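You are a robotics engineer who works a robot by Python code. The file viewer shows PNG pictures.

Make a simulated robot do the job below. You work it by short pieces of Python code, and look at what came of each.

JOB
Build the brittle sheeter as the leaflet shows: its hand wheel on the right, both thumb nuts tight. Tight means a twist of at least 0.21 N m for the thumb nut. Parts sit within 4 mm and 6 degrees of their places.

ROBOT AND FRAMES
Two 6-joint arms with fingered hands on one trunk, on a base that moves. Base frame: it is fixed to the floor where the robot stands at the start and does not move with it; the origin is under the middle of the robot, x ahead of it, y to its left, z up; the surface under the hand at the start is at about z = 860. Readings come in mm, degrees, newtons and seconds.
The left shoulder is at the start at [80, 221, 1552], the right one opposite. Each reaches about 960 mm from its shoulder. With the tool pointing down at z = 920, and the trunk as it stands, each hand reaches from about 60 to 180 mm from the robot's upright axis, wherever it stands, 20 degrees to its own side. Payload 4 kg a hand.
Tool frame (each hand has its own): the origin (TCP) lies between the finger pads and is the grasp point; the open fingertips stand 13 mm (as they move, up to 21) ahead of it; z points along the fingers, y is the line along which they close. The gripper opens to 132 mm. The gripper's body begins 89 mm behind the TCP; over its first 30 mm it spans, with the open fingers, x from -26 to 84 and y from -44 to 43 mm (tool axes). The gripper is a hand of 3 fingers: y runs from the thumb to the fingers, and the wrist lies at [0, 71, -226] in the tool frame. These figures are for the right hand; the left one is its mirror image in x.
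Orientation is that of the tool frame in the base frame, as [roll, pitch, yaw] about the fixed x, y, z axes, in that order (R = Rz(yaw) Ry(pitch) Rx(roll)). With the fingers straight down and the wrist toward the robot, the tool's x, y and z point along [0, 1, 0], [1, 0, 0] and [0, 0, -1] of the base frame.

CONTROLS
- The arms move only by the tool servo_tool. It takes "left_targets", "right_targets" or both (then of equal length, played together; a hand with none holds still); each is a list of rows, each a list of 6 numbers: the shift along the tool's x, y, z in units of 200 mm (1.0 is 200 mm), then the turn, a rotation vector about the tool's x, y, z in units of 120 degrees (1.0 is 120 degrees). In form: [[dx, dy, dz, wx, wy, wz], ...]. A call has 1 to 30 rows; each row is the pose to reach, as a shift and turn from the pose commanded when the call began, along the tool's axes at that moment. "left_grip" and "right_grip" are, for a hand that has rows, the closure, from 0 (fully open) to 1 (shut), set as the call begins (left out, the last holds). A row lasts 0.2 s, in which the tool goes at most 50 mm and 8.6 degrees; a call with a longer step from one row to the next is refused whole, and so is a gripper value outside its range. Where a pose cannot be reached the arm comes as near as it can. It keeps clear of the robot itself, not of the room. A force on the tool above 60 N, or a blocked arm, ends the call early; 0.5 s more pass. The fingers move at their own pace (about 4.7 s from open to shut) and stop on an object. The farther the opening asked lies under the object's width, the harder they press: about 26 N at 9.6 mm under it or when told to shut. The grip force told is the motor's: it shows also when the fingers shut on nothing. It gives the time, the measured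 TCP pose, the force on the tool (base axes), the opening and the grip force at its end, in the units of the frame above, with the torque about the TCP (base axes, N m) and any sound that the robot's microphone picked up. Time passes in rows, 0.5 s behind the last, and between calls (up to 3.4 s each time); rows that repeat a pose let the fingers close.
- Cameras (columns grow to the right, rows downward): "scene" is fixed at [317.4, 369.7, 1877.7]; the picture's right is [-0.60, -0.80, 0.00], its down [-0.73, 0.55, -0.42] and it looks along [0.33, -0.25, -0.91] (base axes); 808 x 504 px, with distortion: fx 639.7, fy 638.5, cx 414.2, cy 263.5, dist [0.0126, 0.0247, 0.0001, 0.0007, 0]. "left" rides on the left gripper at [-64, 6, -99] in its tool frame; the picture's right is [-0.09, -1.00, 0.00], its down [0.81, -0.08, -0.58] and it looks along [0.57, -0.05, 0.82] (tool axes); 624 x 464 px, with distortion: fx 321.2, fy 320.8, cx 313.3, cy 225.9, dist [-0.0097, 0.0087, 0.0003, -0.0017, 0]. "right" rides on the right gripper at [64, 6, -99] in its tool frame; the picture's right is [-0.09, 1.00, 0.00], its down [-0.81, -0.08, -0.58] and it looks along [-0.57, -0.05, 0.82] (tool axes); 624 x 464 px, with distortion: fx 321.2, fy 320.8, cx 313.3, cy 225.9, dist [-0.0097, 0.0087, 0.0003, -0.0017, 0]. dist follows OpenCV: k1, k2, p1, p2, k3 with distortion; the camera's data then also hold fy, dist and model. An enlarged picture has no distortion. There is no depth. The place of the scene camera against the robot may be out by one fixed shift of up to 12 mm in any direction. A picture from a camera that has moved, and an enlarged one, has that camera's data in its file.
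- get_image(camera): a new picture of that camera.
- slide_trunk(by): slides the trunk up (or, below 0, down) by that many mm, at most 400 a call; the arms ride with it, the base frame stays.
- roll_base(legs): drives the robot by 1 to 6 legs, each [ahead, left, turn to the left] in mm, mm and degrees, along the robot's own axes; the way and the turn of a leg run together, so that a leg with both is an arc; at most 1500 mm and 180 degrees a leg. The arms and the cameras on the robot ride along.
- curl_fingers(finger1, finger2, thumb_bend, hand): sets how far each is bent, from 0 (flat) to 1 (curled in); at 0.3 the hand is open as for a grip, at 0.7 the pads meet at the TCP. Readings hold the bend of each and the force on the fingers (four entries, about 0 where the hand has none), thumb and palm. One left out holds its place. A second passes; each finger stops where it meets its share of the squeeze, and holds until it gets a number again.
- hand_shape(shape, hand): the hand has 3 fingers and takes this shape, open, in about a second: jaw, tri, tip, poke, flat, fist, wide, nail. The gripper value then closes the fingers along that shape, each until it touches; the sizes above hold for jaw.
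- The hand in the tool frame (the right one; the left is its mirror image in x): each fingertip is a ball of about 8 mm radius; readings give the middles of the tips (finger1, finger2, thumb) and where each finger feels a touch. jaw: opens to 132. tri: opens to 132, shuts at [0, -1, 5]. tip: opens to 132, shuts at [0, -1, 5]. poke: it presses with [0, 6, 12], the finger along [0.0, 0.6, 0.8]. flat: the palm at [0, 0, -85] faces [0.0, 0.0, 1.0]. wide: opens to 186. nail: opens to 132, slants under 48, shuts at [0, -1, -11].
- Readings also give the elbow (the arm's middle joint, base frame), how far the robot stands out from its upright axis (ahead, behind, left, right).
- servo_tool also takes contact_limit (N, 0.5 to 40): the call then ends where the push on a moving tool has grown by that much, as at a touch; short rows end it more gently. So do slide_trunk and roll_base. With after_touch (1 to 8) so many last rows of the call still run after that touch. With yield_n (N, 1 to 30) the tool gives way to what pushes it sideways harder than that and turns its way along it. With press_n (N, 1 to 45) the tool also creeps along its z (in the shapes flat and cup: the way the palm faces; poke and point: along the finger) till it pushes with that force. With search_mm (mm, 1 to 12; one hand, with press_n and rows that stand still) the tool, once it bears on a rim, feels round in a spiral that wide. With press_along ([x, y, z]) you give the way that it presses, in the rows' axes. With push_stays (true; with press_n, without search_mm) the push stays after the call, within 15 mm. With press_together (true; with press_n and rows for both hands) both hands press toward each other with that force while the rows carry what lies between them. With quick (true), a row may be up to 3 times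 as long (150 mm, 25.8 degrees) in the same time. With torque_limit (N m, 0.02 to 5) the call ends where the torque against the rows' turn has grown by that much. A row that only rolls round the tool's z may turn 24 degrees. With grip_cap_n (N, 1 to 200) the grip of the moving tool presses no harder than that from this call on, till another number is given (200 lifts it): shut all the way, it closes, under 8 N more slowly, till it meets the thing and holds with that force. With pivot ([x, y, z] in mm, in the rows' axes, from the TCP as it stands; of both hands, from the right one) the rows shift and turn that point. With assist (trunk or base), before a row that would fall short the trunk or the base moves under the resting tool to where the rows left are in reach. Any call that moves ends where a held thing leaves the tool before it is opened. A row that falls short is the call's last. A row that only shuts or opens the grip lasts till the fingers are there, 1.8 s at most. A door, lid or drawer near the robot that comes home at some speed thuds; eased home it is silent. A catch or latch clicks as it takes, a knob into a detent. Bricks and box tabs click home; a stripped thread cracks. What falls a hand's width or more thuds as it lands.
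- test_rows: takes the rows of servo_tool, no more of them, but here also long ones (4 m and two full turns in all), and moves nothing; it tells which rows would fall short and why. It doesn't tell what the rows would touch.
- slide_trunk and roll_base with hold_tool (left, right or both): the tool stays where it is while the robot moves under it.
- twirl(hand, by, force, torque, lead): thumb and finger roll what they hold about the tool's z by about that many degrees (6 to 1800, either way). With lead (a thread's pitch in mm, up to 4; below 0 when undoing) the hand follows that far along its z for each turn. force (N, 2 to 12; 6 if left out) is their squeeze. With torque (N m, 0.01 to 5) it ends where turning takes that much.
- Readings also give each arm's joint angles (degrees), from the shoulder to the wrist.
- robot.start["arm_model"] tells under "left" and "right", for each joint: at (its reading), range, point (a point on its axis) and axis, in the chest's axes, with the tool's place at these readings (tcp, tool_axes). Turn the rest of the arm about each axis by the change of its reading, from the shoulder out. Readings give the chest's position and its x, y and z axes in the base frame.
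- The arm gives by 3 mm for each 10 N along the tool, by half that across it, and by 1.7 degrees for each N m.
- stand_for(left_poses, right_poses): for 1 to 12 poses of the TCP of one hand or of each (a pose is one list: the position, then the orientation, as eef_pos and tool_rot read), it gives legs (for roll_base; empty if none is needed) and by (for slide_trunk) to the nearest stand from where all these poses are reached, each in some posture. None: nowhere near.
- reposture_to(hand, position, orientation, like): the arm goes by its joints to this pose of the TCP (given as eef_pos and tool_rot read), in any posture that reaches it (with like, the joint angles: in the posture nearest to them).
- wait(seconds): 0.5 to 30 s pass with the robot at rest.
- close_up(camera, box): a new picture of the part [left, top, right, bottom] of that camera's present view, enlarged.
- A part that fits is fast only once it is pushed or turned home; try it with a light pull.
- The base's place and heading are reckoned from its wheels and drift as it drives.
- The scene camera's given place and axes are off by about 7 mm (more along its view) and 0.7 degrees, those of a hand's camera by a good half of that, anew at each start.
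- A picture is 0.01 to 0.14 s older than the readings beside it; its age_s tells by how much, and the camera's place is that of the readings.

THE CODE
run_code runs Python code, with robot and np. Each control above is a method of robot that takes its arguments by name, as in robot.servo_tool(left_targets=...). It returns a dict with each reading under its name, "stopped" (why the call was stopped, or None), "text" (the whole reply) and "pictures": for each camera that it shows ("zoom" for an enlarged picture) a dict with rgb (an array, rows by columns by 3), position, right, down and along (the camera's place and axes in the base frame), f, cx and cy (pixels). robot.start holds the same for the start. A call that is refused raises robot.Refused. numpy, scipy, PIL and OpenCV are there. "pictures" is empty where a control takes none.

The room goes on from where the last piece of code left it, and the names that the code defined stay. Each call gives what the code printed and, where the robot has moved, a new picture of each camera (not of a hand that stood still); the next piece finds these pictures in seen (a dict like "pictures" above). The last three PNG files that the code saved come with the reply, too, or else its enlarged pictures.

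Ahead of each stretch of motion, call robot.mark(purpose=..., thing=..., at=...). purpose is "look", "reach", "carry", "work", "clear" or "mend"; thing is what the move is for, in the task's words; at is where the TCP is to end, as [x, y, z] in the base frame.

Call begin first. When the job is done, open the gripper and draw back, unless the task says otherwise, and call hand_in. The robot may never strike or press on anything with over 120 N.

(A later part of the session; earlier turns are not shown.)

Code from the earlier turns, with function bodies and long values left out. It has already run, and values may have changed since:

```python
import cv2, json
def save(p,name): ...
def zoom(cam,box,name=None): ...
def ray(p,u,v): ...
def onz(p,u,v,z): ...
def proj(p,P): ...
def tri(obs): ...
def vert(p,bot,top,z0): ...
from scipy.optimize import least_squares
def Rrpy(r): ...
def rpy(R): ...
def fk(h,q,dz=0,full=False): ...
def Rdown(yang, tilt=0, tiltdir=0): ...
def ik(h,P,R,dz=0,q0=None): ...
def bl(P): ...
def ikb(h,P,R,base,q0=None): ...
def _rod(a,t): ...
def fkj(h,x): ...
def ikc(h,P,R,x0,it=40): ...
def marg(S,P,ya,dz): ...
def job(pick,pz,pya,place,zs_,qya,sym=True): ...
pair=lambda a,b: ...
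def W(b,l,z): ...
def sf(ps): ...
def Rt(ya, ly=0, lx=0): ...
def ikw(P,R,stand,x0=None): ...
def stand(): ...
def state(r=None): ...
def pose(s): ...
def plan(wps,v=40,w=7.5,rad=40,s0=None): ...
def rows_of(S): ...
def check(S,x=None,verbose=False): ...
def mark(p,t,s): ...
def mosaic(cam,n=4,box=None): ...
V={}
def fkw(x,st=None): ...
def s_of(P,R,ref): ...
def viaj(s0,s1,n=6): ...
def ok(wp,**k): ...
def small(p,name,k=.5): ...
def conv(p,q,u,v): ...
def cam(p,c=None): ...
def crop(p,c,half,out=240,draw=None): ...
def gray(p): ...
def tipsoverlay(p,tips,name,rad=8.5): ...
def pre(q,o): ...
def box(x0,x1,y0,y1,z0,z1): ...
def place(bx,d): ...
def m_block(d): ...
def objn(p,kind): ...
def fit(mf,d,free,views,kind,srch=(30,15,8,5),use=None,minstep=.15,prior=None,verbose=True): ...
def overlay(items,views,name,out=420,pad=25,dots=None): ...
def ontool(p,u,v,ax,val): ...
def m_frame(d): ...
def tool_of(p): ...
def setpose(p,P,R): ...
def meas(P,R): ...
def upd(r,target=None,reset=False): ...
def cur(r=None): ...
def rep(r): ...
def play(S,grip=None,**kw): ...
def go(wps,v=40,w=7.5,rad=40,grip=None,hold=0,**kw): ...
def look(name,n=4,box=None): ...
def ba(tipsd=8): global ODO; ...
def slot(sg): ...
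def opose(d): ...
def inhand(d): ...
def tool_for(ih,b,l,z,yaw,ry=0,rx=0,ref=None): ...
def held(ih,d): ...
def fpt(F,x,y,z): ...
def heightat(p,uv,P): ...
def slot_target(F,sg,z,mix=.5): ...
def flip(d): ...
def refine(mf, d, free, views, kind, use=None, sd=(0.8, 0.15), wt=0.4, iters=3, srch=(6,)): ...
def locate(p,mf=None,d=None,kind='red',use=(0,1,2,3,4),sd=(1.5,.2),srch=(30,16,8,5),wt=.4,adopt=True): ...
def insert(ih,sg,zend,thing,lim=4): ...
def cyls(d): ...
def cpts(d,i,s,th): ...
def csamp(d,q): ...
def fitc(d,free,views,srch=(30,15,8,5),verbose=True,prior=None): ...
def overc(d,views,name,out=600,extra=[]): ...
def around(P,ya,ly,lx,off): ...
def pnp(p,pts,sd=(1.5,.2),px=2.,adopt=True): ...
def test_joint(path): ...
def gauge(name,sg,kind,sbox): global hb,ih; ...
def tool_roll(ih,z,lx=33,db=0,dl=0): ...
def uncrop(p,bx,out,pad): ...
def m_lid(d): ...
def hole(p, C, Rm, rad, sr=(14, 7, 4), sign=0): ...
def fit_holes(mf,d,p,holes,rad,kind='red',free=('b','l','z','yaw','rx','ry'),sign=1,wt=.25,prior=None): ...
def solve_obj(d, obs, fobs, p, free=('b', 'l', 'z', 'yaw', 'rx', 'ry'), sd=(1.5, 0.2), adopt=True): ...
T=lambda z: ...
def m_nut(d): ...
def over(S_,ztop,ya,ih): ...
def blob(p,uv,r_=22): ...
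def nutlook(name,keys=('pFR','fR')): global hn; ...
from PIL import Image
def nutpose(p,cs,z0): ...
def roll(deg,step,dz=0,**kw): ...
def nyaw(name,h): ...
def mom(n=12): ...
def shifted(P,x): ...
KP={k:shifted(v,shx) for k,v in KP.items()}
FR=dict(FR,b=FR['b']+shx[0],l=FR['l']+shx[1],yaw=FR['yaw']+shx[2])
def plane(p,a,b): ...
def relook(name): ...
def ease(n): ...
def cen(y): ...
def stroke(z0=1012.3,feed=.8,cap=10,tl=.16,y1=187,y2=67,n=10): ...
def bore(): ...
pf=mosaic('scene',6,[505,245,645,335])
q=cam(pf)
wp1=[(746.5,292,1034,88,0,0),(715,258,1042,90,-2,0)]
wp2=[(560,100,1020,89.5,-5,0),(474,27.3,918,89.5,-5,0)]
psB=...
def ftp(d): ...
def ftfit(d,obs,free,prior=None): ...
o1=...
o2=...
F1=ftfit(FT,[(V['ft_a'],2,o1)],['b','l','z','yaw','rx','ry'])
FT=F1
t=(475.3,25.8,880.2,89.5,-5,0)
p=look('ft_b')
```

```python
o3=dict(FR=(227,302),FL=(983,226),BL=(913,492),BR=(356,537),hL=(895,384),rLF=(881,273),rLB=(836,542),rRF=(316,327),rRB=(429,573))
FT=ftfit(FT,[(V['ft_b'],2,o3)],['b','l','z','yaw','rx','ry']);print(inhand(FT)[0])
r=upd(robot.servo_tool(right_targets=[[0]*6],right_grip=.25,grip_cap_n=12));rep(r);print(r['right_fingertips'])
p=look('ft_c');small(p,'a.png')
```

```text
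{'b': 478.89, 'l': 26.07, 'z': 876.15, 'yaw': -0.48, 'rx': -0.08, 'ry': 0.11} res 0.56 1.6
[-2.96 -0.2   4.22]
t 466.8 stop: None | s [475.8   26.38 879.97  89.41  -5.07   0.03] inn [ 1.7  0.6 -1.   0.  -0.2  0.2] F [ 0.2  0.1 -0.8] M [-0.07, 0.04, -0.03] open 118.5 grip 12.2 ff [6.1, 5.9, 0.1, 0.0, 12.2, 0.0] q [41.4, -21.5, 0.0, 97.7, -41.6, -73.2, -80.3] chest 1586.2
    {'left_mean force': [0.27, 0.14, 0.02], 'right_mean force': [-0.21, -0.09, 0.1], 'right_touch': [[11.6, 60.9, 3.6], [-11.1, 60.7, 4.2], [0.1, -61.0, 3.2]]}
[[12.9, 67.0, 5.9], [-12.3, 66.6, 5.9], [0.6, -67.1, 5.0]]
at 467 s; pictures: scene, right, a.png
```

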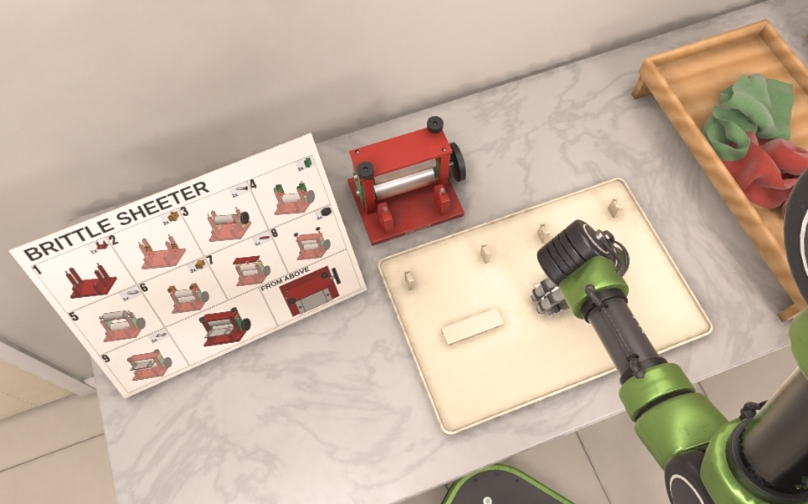

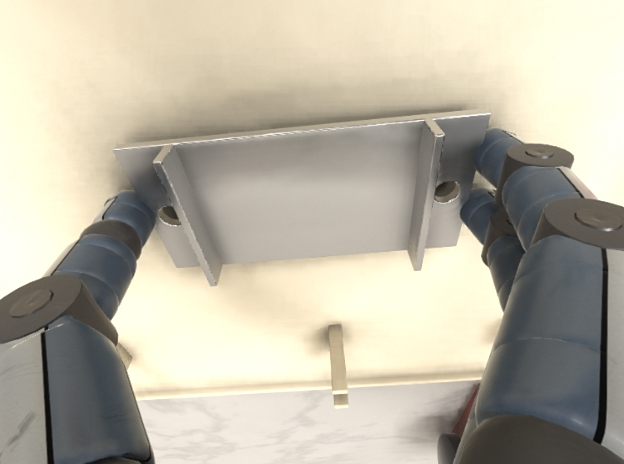

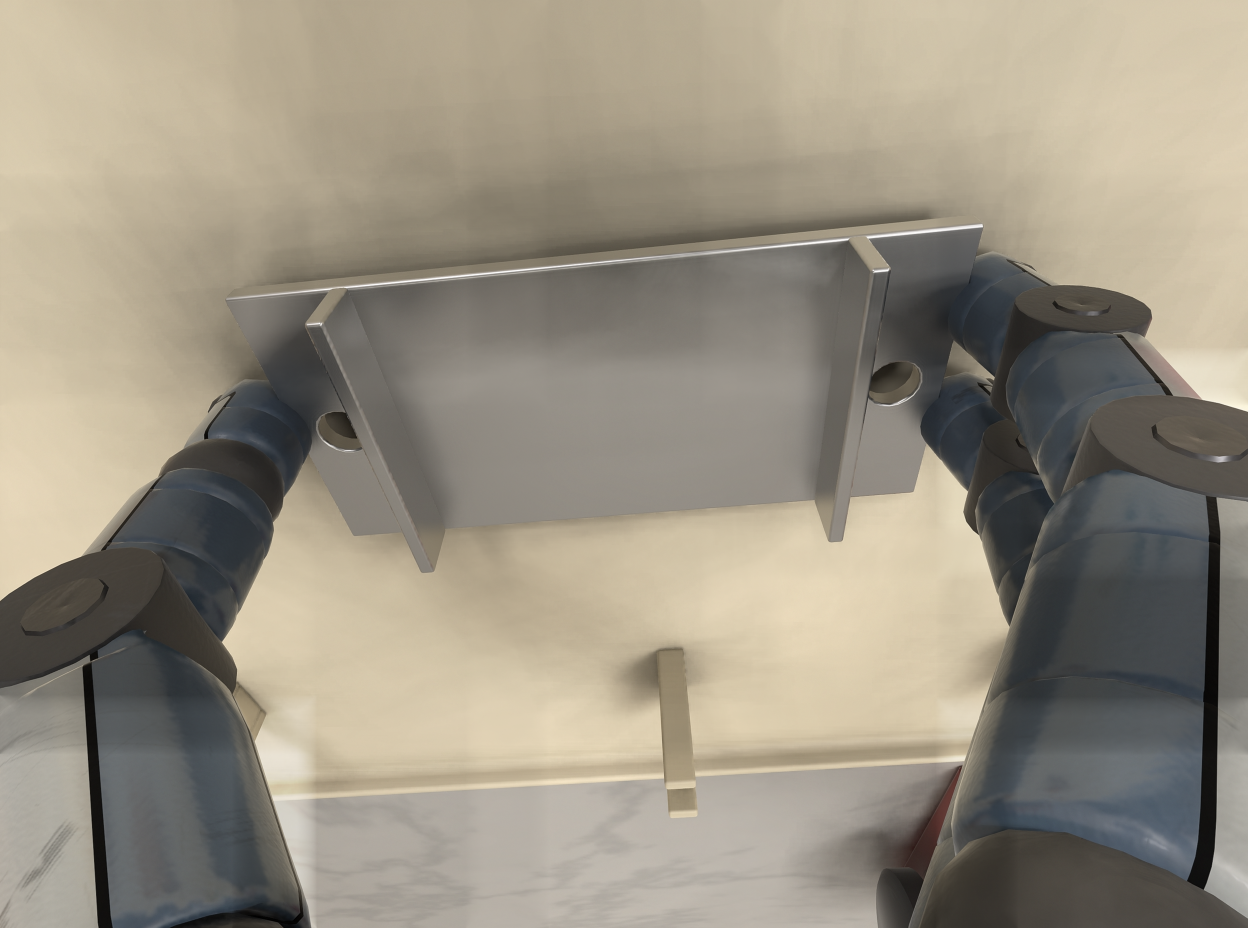

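```python
o4=dict(FR=(226,300),FL=(983,225),BL=(913,492),BR=(355,536),hL=(895,383),rLF=(881,271),rLB=(836,541),rRF=(315,324),rRB=(428,572))
FT=ftfit(FT,[(V['ft_c'],2,o4)],['b','l','z','yaw','rx','ry']);ihf=inhand(FT);print(ihf[0])
s0=state()
wp=[(s0[0],s0[1]+2,945,89.4,-5,0),(590,210,960,88.7,-5,0),(636,229,959,88.7,-5,0)]
if ok(wp,rad=[25,25]):
    mark('carry','feed table',wp[-1]);r=go(wp,v=30,rad=[25,25])
    p=look('ft_d');small(p,'a.png');print(state())
    for k in KP: print(k,(proj(cam(p),KP[k])[0]/2).round(1))
```

```text
{'b': 478.86, 'l': 26.2, 'z': 876.07, 'yaw': -0.59, 'rx': -0.06, 'ry': -0.09} res 0.59 1.4
[-2.67 -0.25  4.2 ]
rows 10 jmin [  11.  -23.   83.  -41. -106.  -85.] jmax [ 41.   7. 110. -38. -76. -66.] err 0.0
t 470.0 stop: None | s [636.23 229.1  958.81  88.71  -5.01   0.01] inn [ 1.5  0.6 -1.3 -0.1 -0.1 -0. ] F [ 0.7  0.7 -3. ] M [0.0, 0.04, 0.03] open 117.9 grip 11.7 ff [6.1, 6.0, 0.0, 0.0, 11.8, 0.1] q [11.0, 6.8, 0.0, 84.0, -38.3, -104.0, -65.8] chest 1585.8
    {'right_touch': [[12.3, 60.7, 3.8], [-11.8, 60.4, 3.6], [0.7, -61.2, 4.1]]}
[636.15 229.17 958.75  88.7   -5.05   0.01]
pFR [393.7 856.6]
pBL [903.  888.9]
fR [458.7 579.5]
fL [827.7 553.8]
sBR [432.9 964.4]
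sFL [959.6 890.1]
at 470 s; pictures: scene, right, a.png
```

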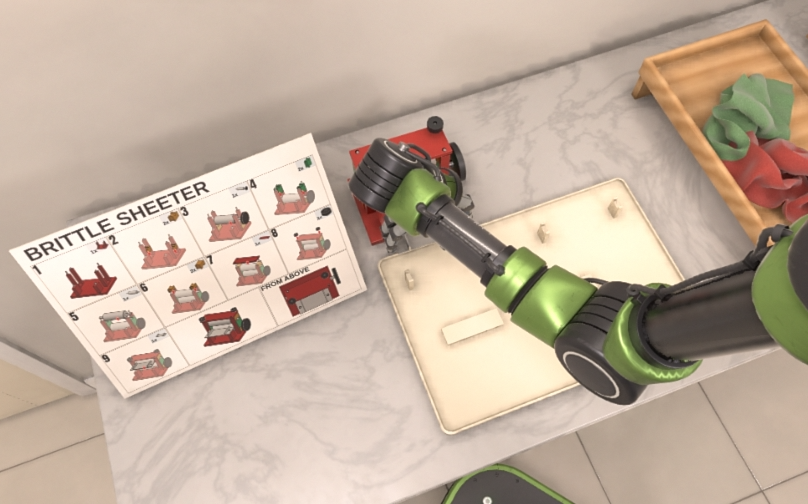

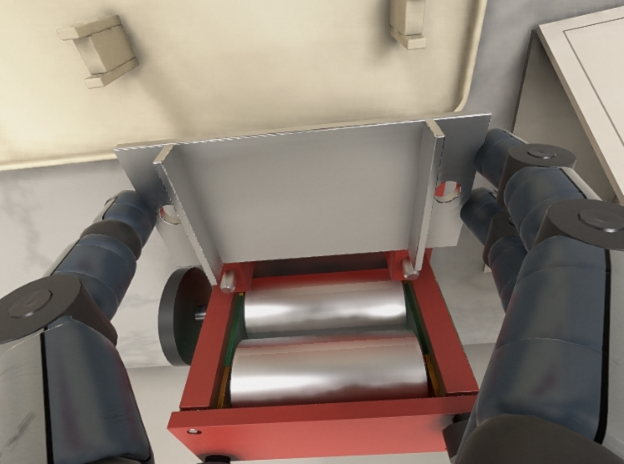

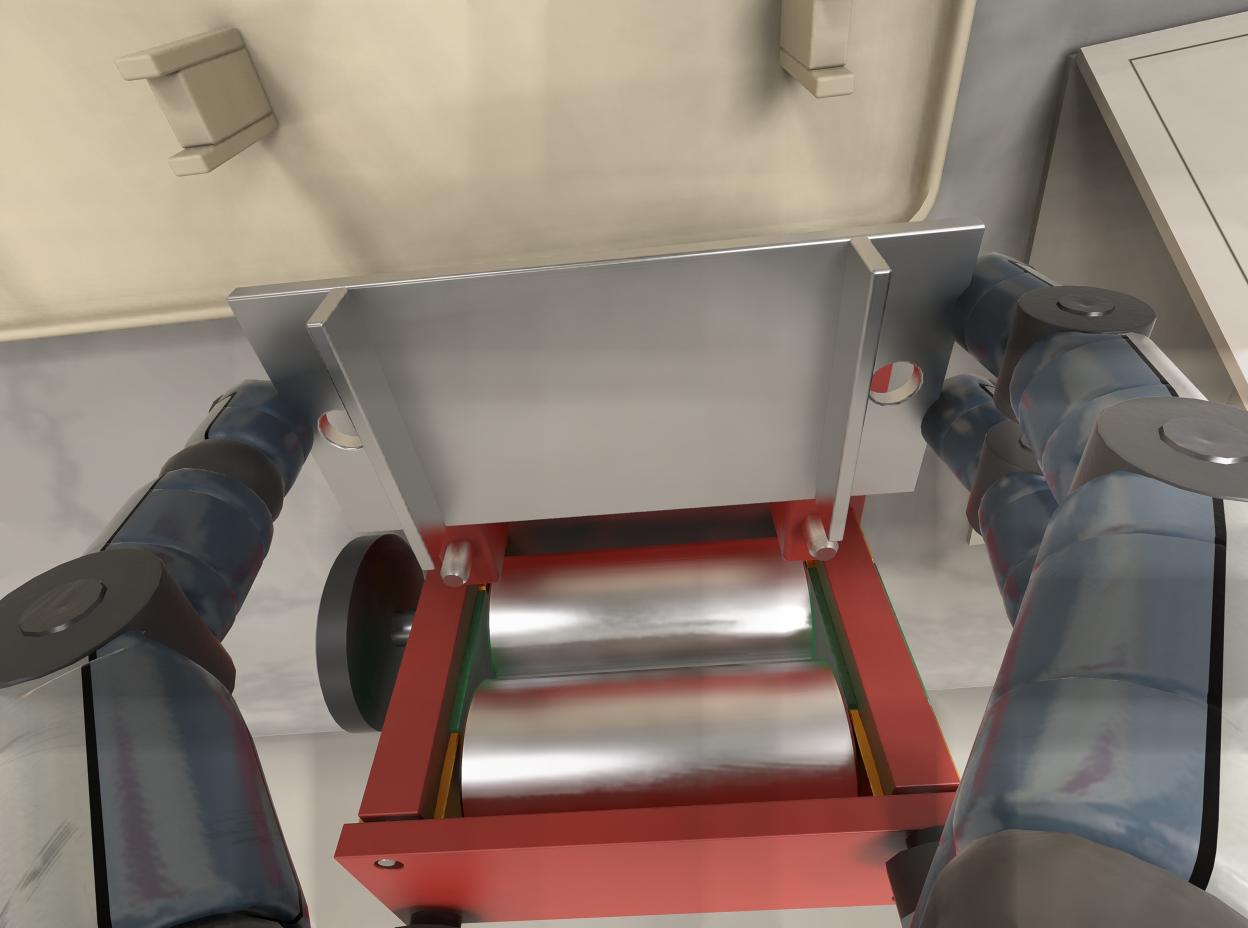

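```python
p=V['ft_d']
cs=[(453,580),(825,553),(387,862),(360,815),(893,786)]
ims=[crop(p,(2*c[0],2*c[1]),40,320)[0] for c in cs]
for im in ims: cv2.drawMarker(im,(160,160),(0,255,0),cv2.MARKER_CROSS,12,1)
Image.fromarray(np.hstack(ims)).save('a.png')
o5=dict(FR=(228,299),FL=(985,225),BL=(915,492),BR=(356,534),hL=(896,383),rLF=(882,273),rLB=(836,541),rRF=(316,325),rRB=(429,570))
FT=ftfit(held(ihf,FT),[(p,2,o5)],['b','l','z','yaw','rx','ry']);ihf=inhand(FT);print(ihf[0])
```

```text
{'b': 639.16, 'l': 228.98, 'z': 954.71, 'yaw': -1.21, 'rx': 0.31, 'ry': 0.33} res 0.74 3.2
[-2.64 -0.13  4.29]
at 470 s; pictures: a.png
```

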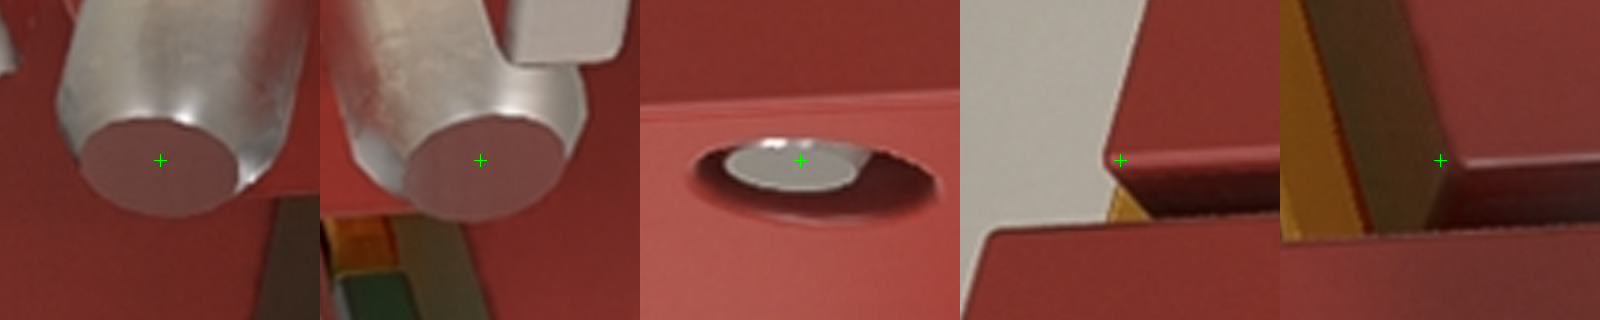

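```python
q=cam(p);U=dict(fR=(906,1161.5),fL=(1651.2,1108),pFR=(772,1726))
for z in (935.7,936.7,937.7):
    a,b_=bl(onz(q,*U['fR'],z)),bl(onz(q,*U['fL'],z));print(a.round(1),b_.round(1),np.linalg.norm(a-b_).round(1),np.degrees(np.arctan2(a[0]-b_[0],b_[1]-a[1])).round(2))
pnp(p,[(KP[k],U[k]) for k in U]);print(state());print(bl(KP['fR']),bl(KP['fL']))
q=cam(p)
a,b_=bl(onz(q,*U['fR'],936.7)),bl(onz(q,*U['fL'],936.7));print(a.round(1),b_.round(1),np.linalg.norm(a-b_).round(1),np.degrees(np.arctan2(a[0]-b_[0],b_[1]-a[1])).round(2))
for u in ((716,1629),(1791,1573)): print(bl(onz(q,*u,985)).round(1))
```

```text
[707.8 173.3 935.7] [710.5 279.1 935.7] 105.8 -1.47
[706.6 173.8 936.7] [709.3 278.8 936.7] 104.9 -1.47
[705.4 174.4 937.7] [708.1 278.4 937.7] 104.1 -1.47
pnp [ 1.57  0.95 -1.45  0.13  0.08 -0.  ] [-0.8  0.6  0.5  0.9  0.5 -1.3]
[637.72 230.12 957.3   88.69  -4.96   0.14]
[706.66 175.44 936.39] [708.95 279.24 936.99]
[706.2 175.8 936.7] [709.1 279.3 936.7] 103.5 -1.62
[736.4 151.3 985. ]
[741.3 286.7 985. ]
at 470 s; pictures: none, as the robot has not moved
```

```python
s0=state();t=s0+[69,-2.5,-11,-.3,0,0]
KP['cR']=onz(q,716,1629,985);KP['cL']=onz(q,1791,1573,985)
wp=[s0+[66,-2.5,-5,-.3,0,0],t]
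if ok(wp,rad=4):
    mark('carry','feed table',t);r=go(wp,v=14,rad=4)
    p=look('ft_e');small(p,'a.png');print(state(),t)
    for k in KP: print(k,(proj(cam(p),KP[k])[0]/2).round(1))
    ps1=mosaic('scene',6,[335,130,490,260]);Image.fromarray(ps1['rgb']).save('b.png')
```

```text
rows 4 jmin [  12.    9.   66.  -38. -103.  -66.] jmax [ 15.  18.  80. -38. -98. -65.] err 0.0
t 472.4 stop: None | s [706.54 227.8  946.51  88.42  -4.98   0.14] inn [-2.2  2.1  2.5  0.  -0.1 -0.4] F [ 0.4  0.5 -2.2] M [0.03, 0.01, -0.02] open 117.9 grip 11.9 ff [5.9, 6.2, 0.0, 0.1, 11.8, 0.1] q [14.6, 17.0, 0.0, 68.7, -38.4, -97.9, -65.5] chest 1585.6
    {'right_touch': [[12.3, 61.0, 4.5], [-11.5, 60.8, 3.8], [0.0, -60.8, 3.8]]}
[706.33 227.89 946.78  88.43  -4.99   0.13] [706.72 227.62 946.3   88.39  -4.96   0.14]
pFR [240.7 790.5]
pBL [985.5 844.8]
fR [354.2 406.6]
fL [880.3 358.8]
sBR [319.8 953.5]
sFL [1108.7  827.8]
cR [202.3 722.2]
cL [993.5 674. ]
at 472 s; pictures: scene, right, a.png, b.png
```

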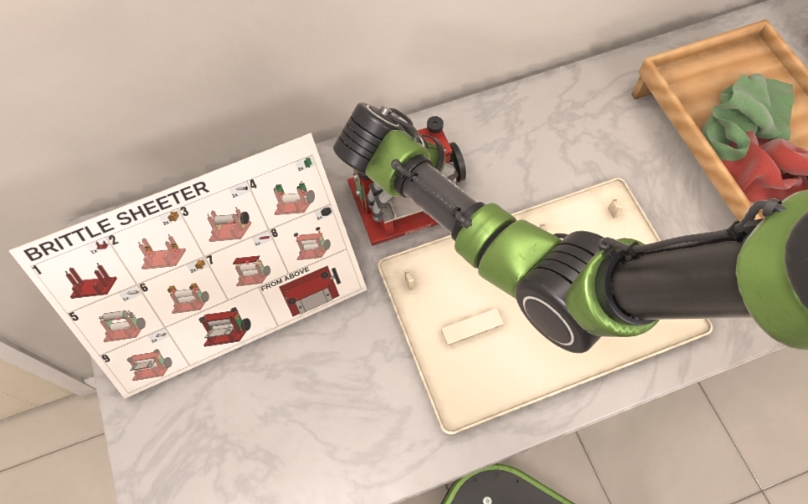

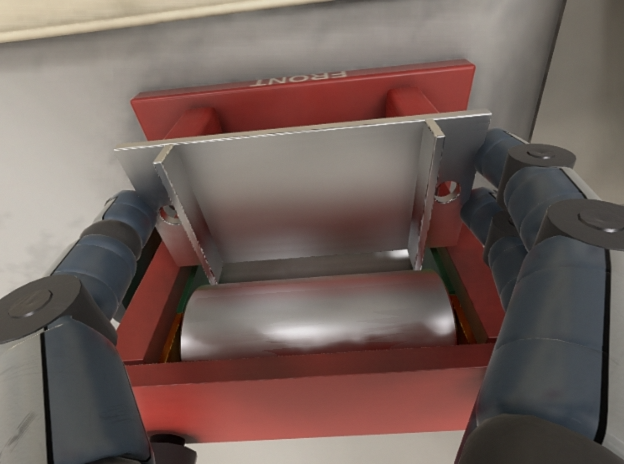

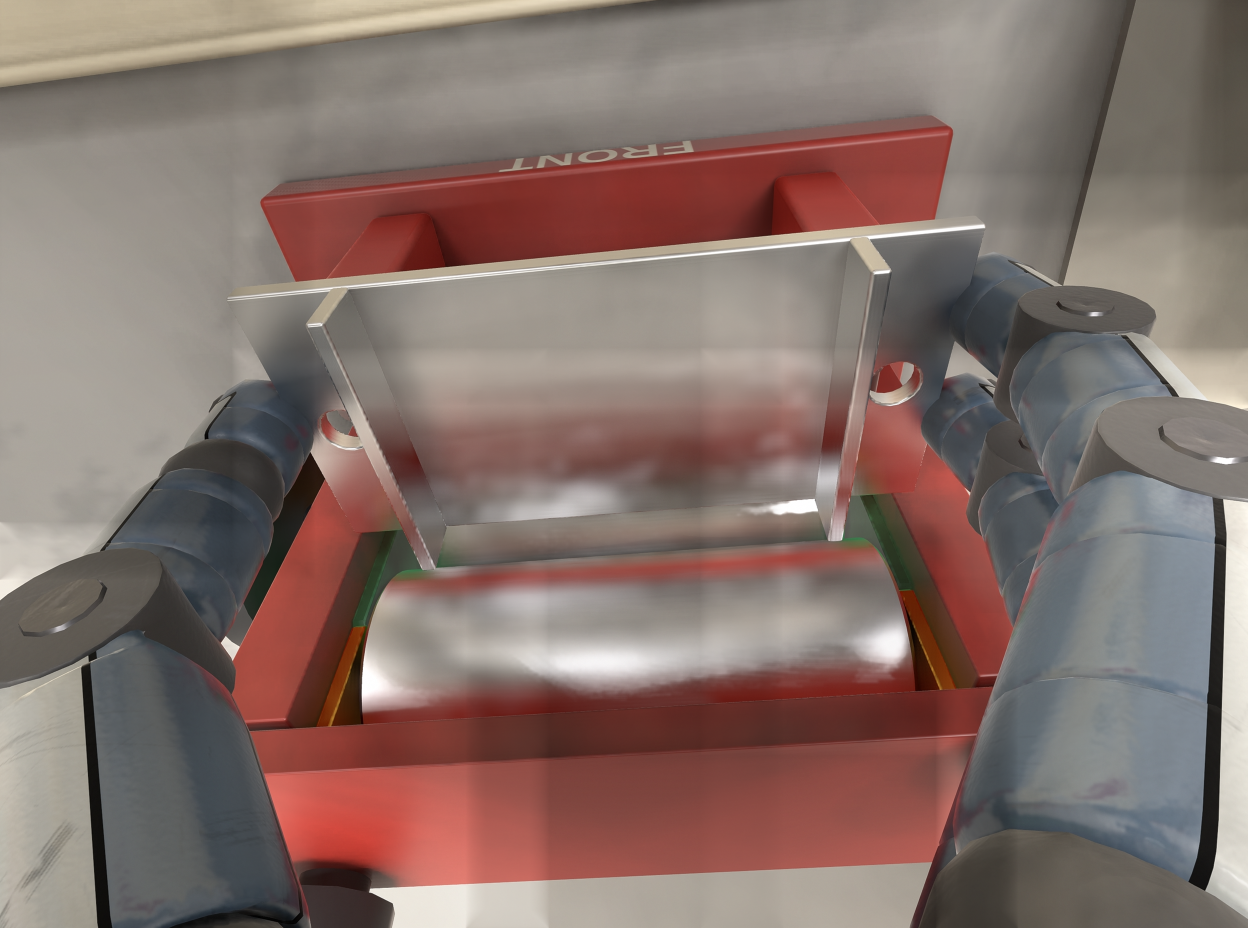

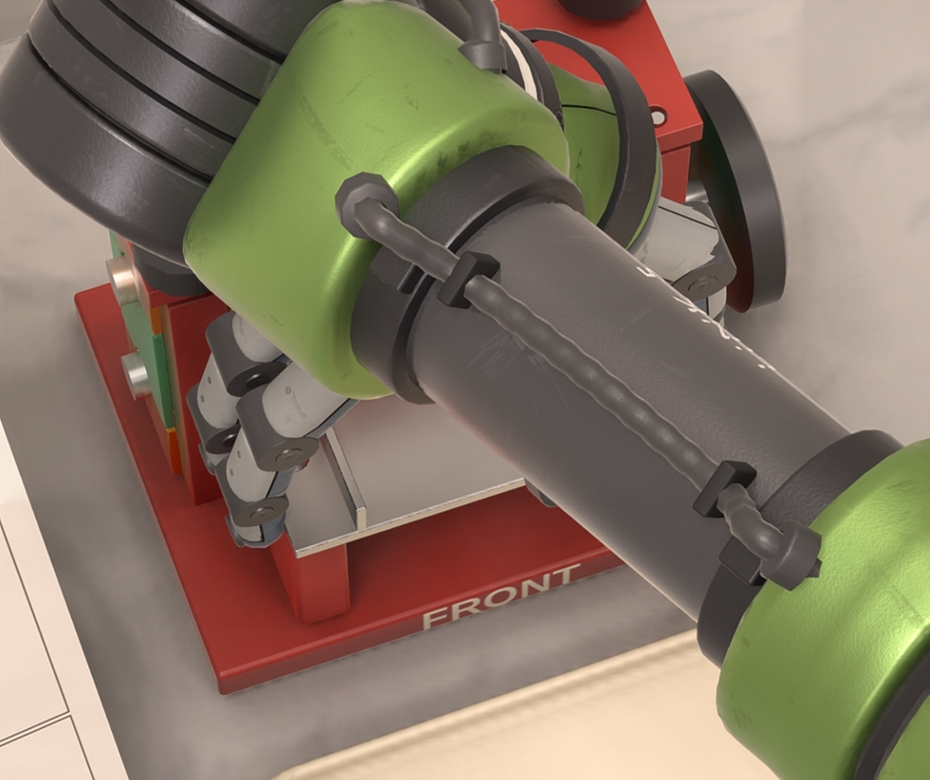

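```python
p=V['ft_e'];q=cam(p);h=held(ihf,FT);print({k:round(float(h[k]),2) for k in('b','l','z','yaw','rx','ry')})
def pair(q,u1,u2,z,k=2):
    a,b_=bl(onz(q,u1[0]*k,u1[1]*k,z)),bl(onz(q,u2[0]*k,u2[1]*k,z));print('mid',((a+b_)/2).round(1),'len',np.linalg.norm(a-b_).round(1),'yaw',np.degrees(np.arctan2(a[0]-b_[0],b_[1]-a[1])).round(2))
pair(q,(288,722),(979,677),985);pair(cam(V['ft_d']),(417,813),(895.5,786.5),985);print(bl(fpt(FR,-22.5-6.38,0,111.4)))
pair(q,(261,201),(953,129),873.6);print(bl(fpt(FR,-87,0,0)))
qs=cam(ps1);print(proj(qs,[fpt(h,*ftp(FT)[k]) for k in('FL','rLF')]).round(1),'seen (295,552) (362,511)', proj(qs,fpt(FR,-87,87.43,0)).round(1),'seen (219,675)')
ims=[crop(p,(2*c[0],2*c[1]),90,540)[0] for c in ((345,428),(893,380))];Image.fromarray(np.hstack(ims)).save('a.png')
```

```text
{'b': 709.34, 'l': 227.69, 'z': 942.73, 'yaw': -1.46, 'rx': 0.43, 'ry': 0.38}
mid [740.3 225.2 985. ] len 118.7 yaw -1.57
mid [739.6 226.5 985. ] len 120.5 yaw -1.6
[739.54 226.62 985.02]
mid [685.1 227.1 873.6] len 173.3 yaw -1.69
[681.44 228.17 873.62]
[[296.  546.4]
 [362.3 503.4]] seen (295,552) (362,511) [[221.6 683.4]] seen (219,675)
at 472 s; pictures: a.png
```

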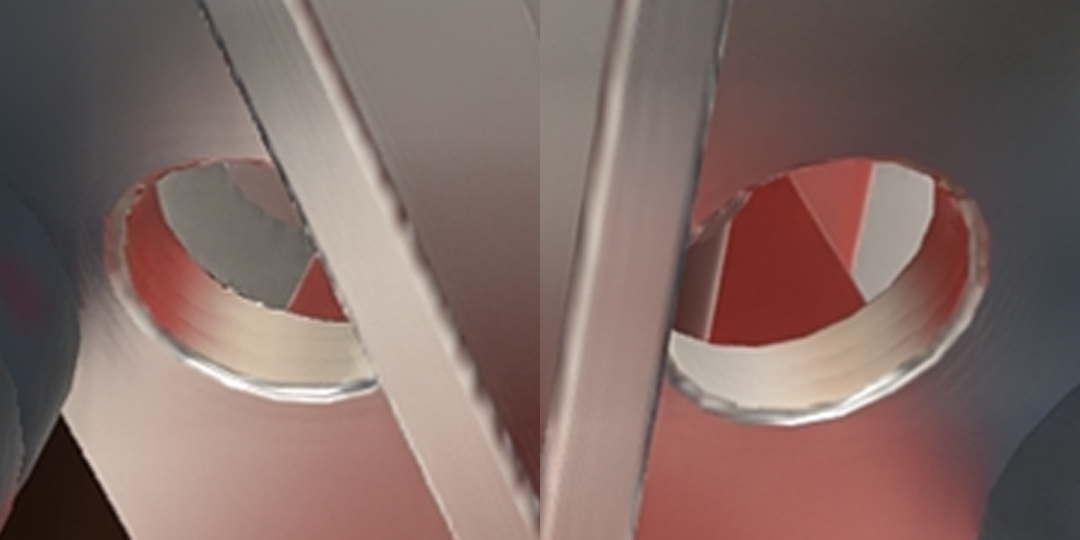

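```python
s0=state()
S=np.array([s0+[.9,-1.5,-dz,-.1,0,0] for dz in (.5,1.2,2.2,3.5,5,6.5,8,9.5,11,12.5,14,15,16,17,18,19)])
mark('carry','feed table',S[-3]);r=play(S,contact_limit=3.5)
p=look('ft_f');small(p,'a.png');print(state()-s0)
ps1=mosaic('scene',6,[335,130,490,260]);Image.fromarray(ps1['rgb']).save('b.png')
```

```text
t 476.2 stop: stopped in row 16 (right hand): the force on the tool changed by as much as was asked; the commanded pose now lies on the row's line, as far along as the tool got | s [707.4  225.89 931.9   88.25  -5.1   -0.1 ] inn [ 0.2 -0.5  4.1  0.2 -0.1  0.1] F [-1.5  1.5  0.5] M [-0.05, 0.03, 0.02] open 118.5 grip 11.8 ff [5.8, 6.0, 0.0, 0.1, 11.3, 0.0] q [15.0, 18.2, 0.0, 64.1, -38.2, -95.3, -63.3] chest 1584.0
    {'right_touch': [[11.9, 60.7, 3.4], [-12.1, 60.7, 5.3], [-0.3, -61.2, 3.5]], 'stopped in row 16 (right hand)': "the force on the tool changed by as much as was asked; the commanded pose now lies on the row's line, as far along as the tool got"}
[  0.58  -1.85 -14.61  -0.2   -0.16  -0.21]
at 476 s; pictures: scene, right, a.png, b.png
```

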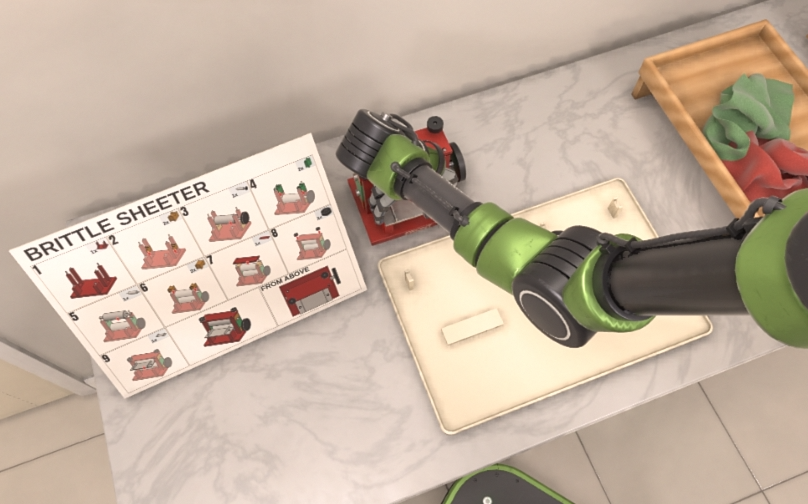

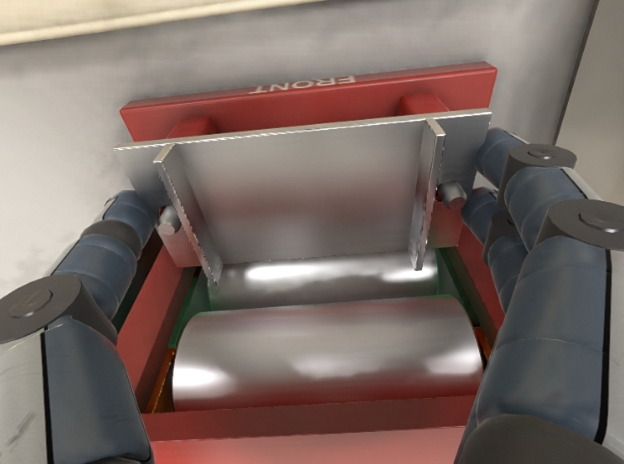

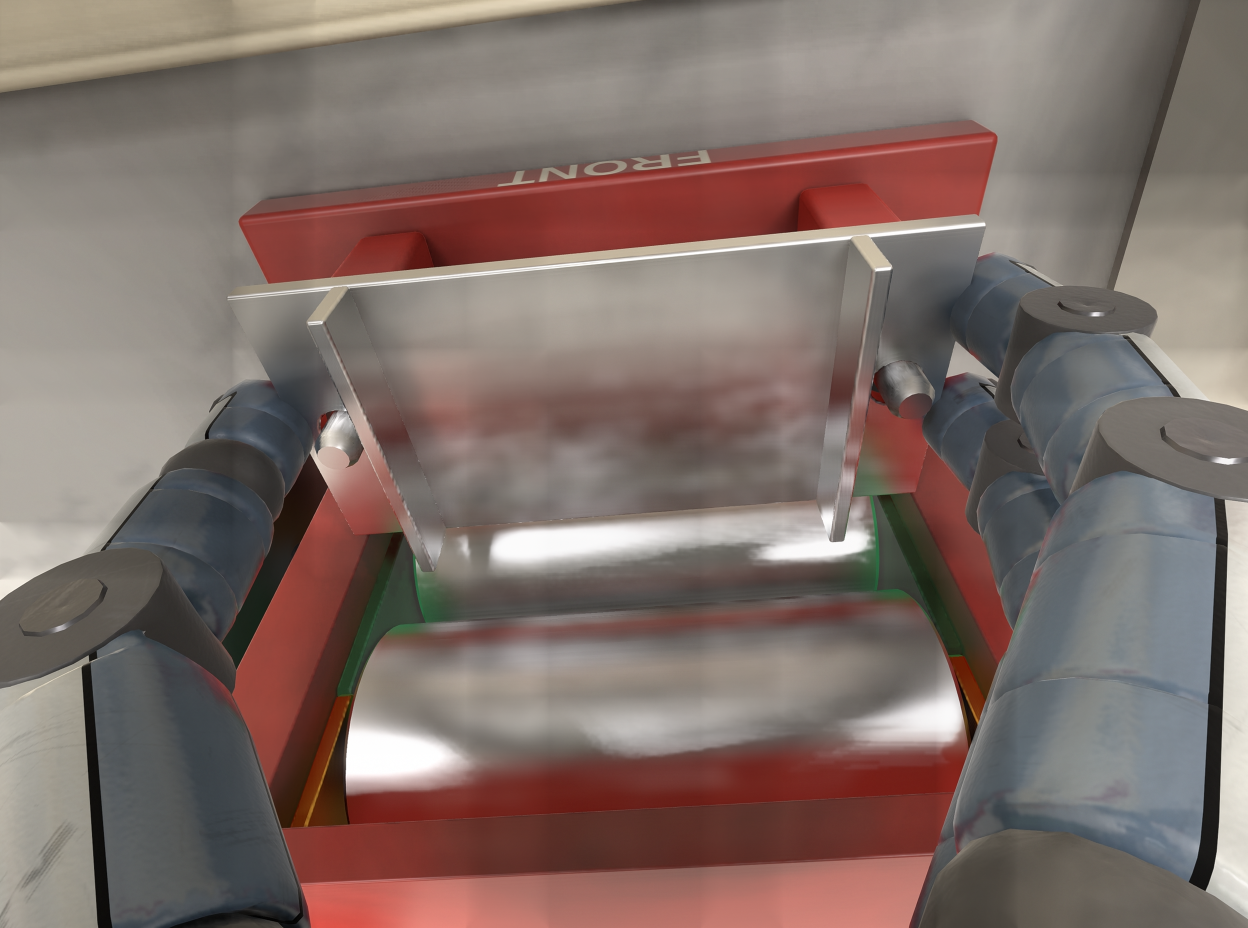

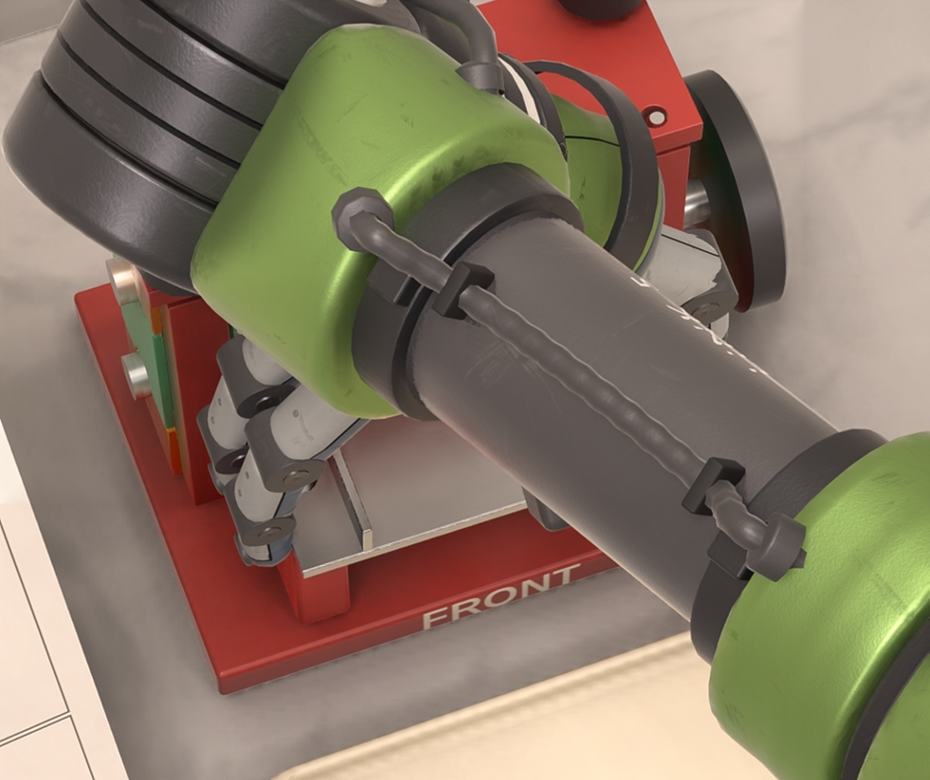

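```python
s0=state()
wp=[s0+[-22,.6,26,0,0,0],(620,215,1000,89,-5,0),(530,110,1030,89,-5,0)]
if ok(wp,rad=[15,40]):
    mark('clear','feed table',wp[-1])
    r=upd(robot.servo_tool(right_targets=[[0]*6],right_grip=0.0,grip_cap_n=200));rep(r)
    if r['right_opening']>128:
        r=go(wp,v=22,rad=[15,40])
        p=look('end');small(p,'a.png')
        psC=mosaic('scene',6,[290,95,490,310]);Image.fromarray(psC['rgb']).save('b.png')
```

```text
rows 8 jmin [  13.  -14.   69.  -42. -110.  -84.] jmax [ 23.  17. 118. -38. -98. -65.] err 0.0
t 477.3 stop: None | s [707.27 225.94 932.14  88.23  -5.14  -0.05] inn [ 1.  -0.3 -0.1 -0.1  0.1 -0. ] F [0.1 0.  0.3] M [-0.04, 0.03, 0.03] open 131.6 grip 0.0 ff [0.0, 0.0, 0.0, 0.0, 0.1, 0.0] q [15.0, 18.2, 0.0, 64.1, -38.2, -95.3, -63.4] chest 1584.0
    {'left_mean force': [0.24, 0.0, 0.36], 'right_mean force': [-0.46, 0.36, -0.22]}
t 480.9 stop: None | s [ 529.97  110.21 1029.52   89.07   -4.94    0.03] inn [-0.1  0.7 -1.7 -0.1  0.2 -0.2] F [-0.2  0.   0.4] M [0.01, -0.02, -0.02] open 131.7 grip 0.0 ff [0.1, 0.1, 0.0, 0.1, 0.1, 0.1] q [23.5, -15.1, 0.0, 118.1, -41.3, -105.3, -84.3] chest 1586.1
at 481 s; pictures: scene, right, a.png, b.png
```

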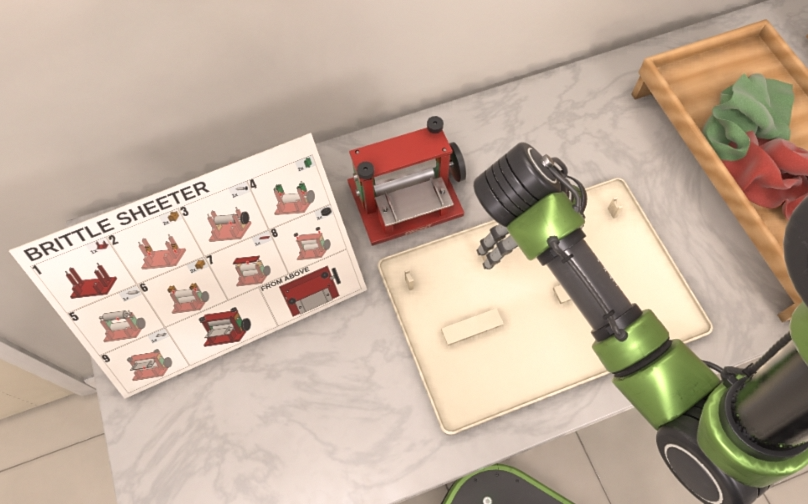

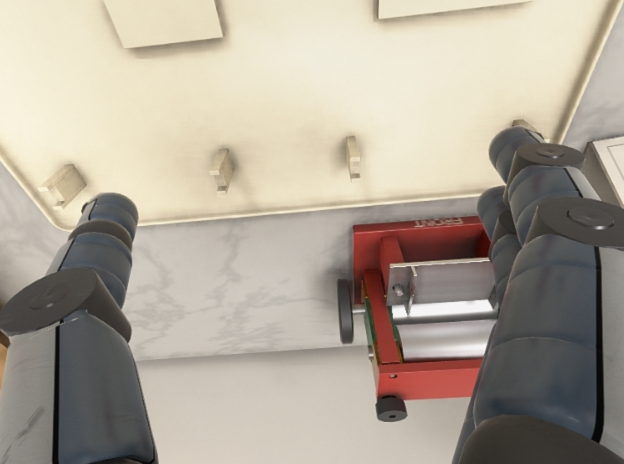

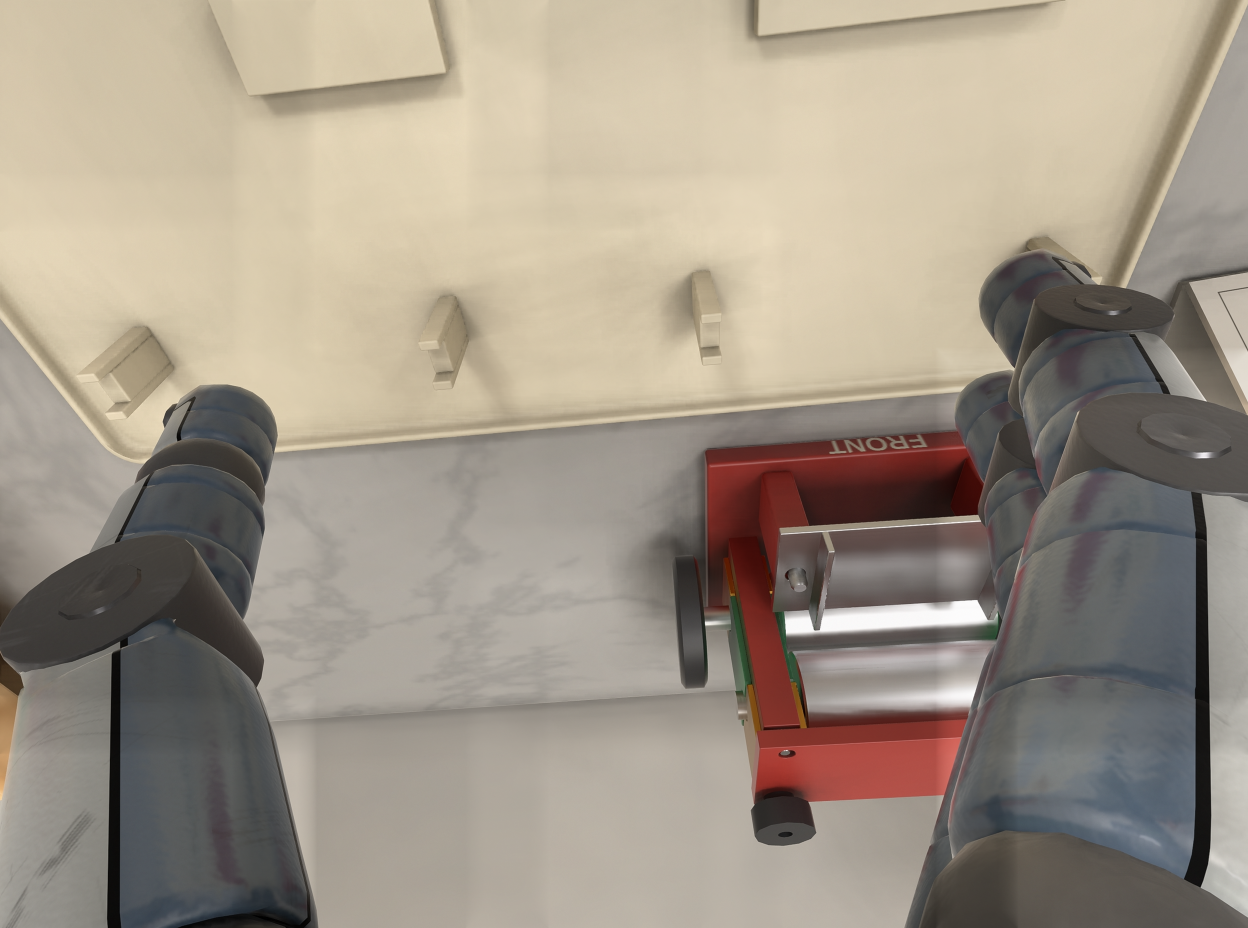

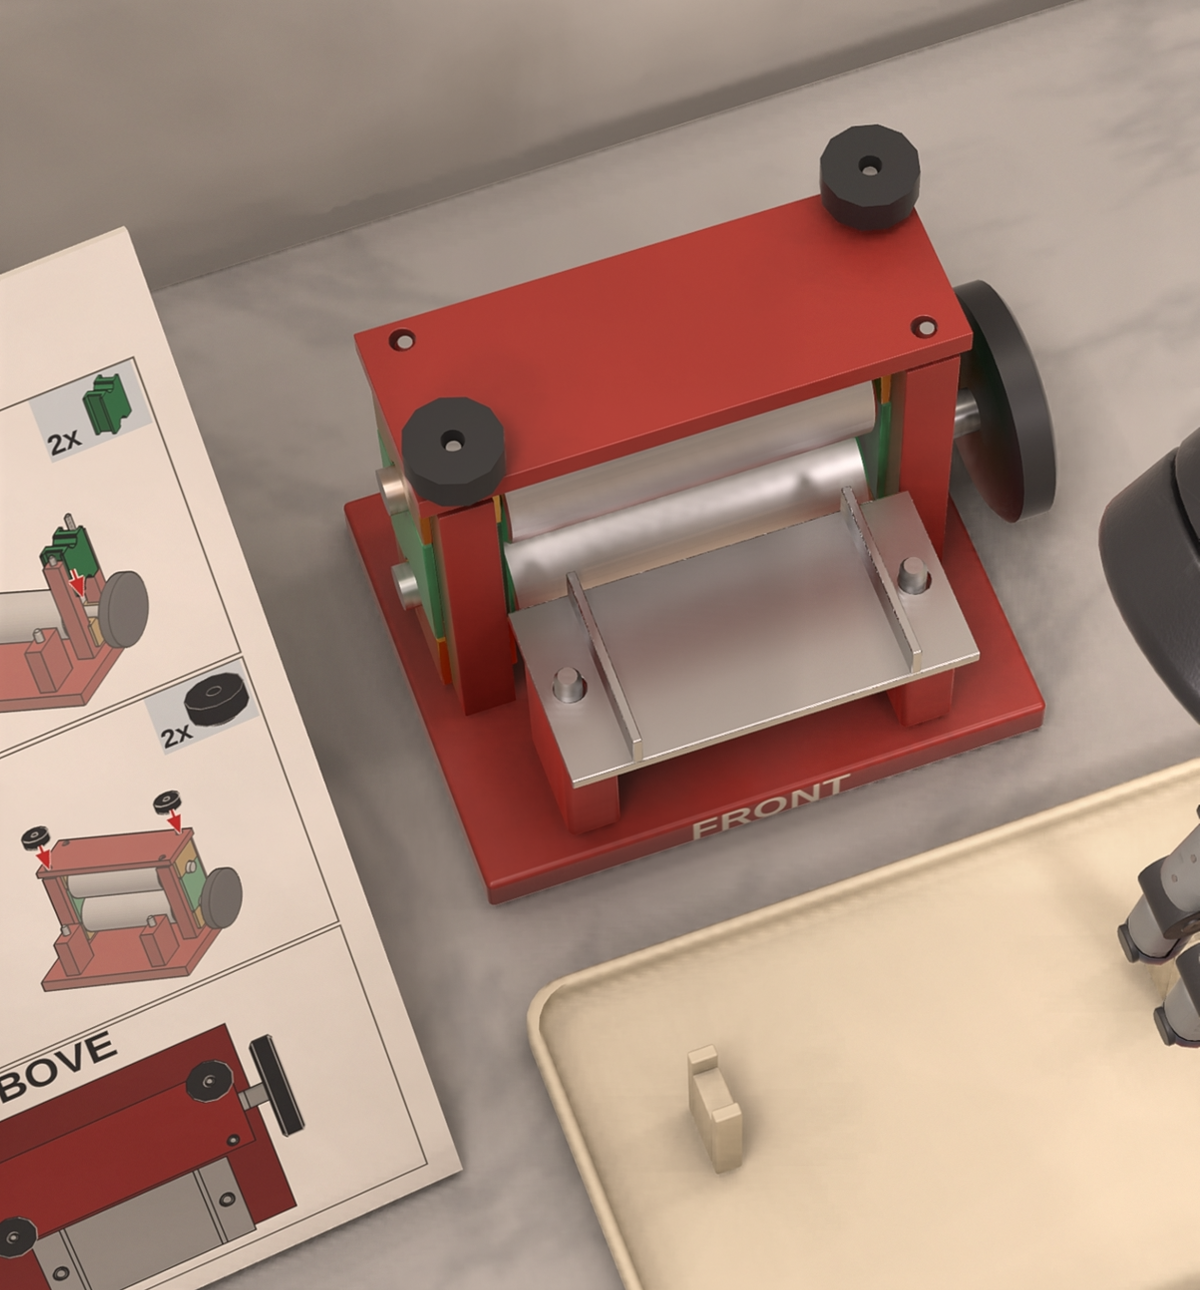

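```python
o6=dict(BL=(509,614),BR=(907,491),FL=(575,781),FR=(979,654),rLB=(572,573),rLF=(637,741),rRB=(847,489),rRF=(917,652))
Ff=ftfit(dict(FT,b=708,l=227,z=927,yaw=-1.5),[(psC,1,o6)],['b','l','z','yaw','rx','ry'],prior=dict(b=(707.8,.3),l=(227.3,.3)))
qq=cam(psB)
for u,k in (((568,695),'fL'),((913,585),'fR')):
    s=least_squares(lambda z:proj(qq,W(*bl(KP[k])[:2],z[0]))[0]-u,[924]);print('post top at',k,s.x.round(1))
a=robot.start['pictures']['scene']['rgb'];b_=robot.get_image(camera='scene')['pictures']['scene']['rgb']
Image.fromarray(np.vstack([a,b_])).save('a.png')
zoom('right',[325,215,505,430],'b.png')
pl=mosaic('scene',6,[190,262,350,358]);Image.fromarray(pl['rgb']).save('c.png')
```

```text
{'b': 708.05, 'l': 227.04, 'z': 928.04, 'yaw': -1.46, 'rx': 1.2, 'ry': 0.72} res 1.42 3.6
post top at fL [926.]
post top at fR [925.5]
at 481 s; pictures: a.png, b.png, c.png
```

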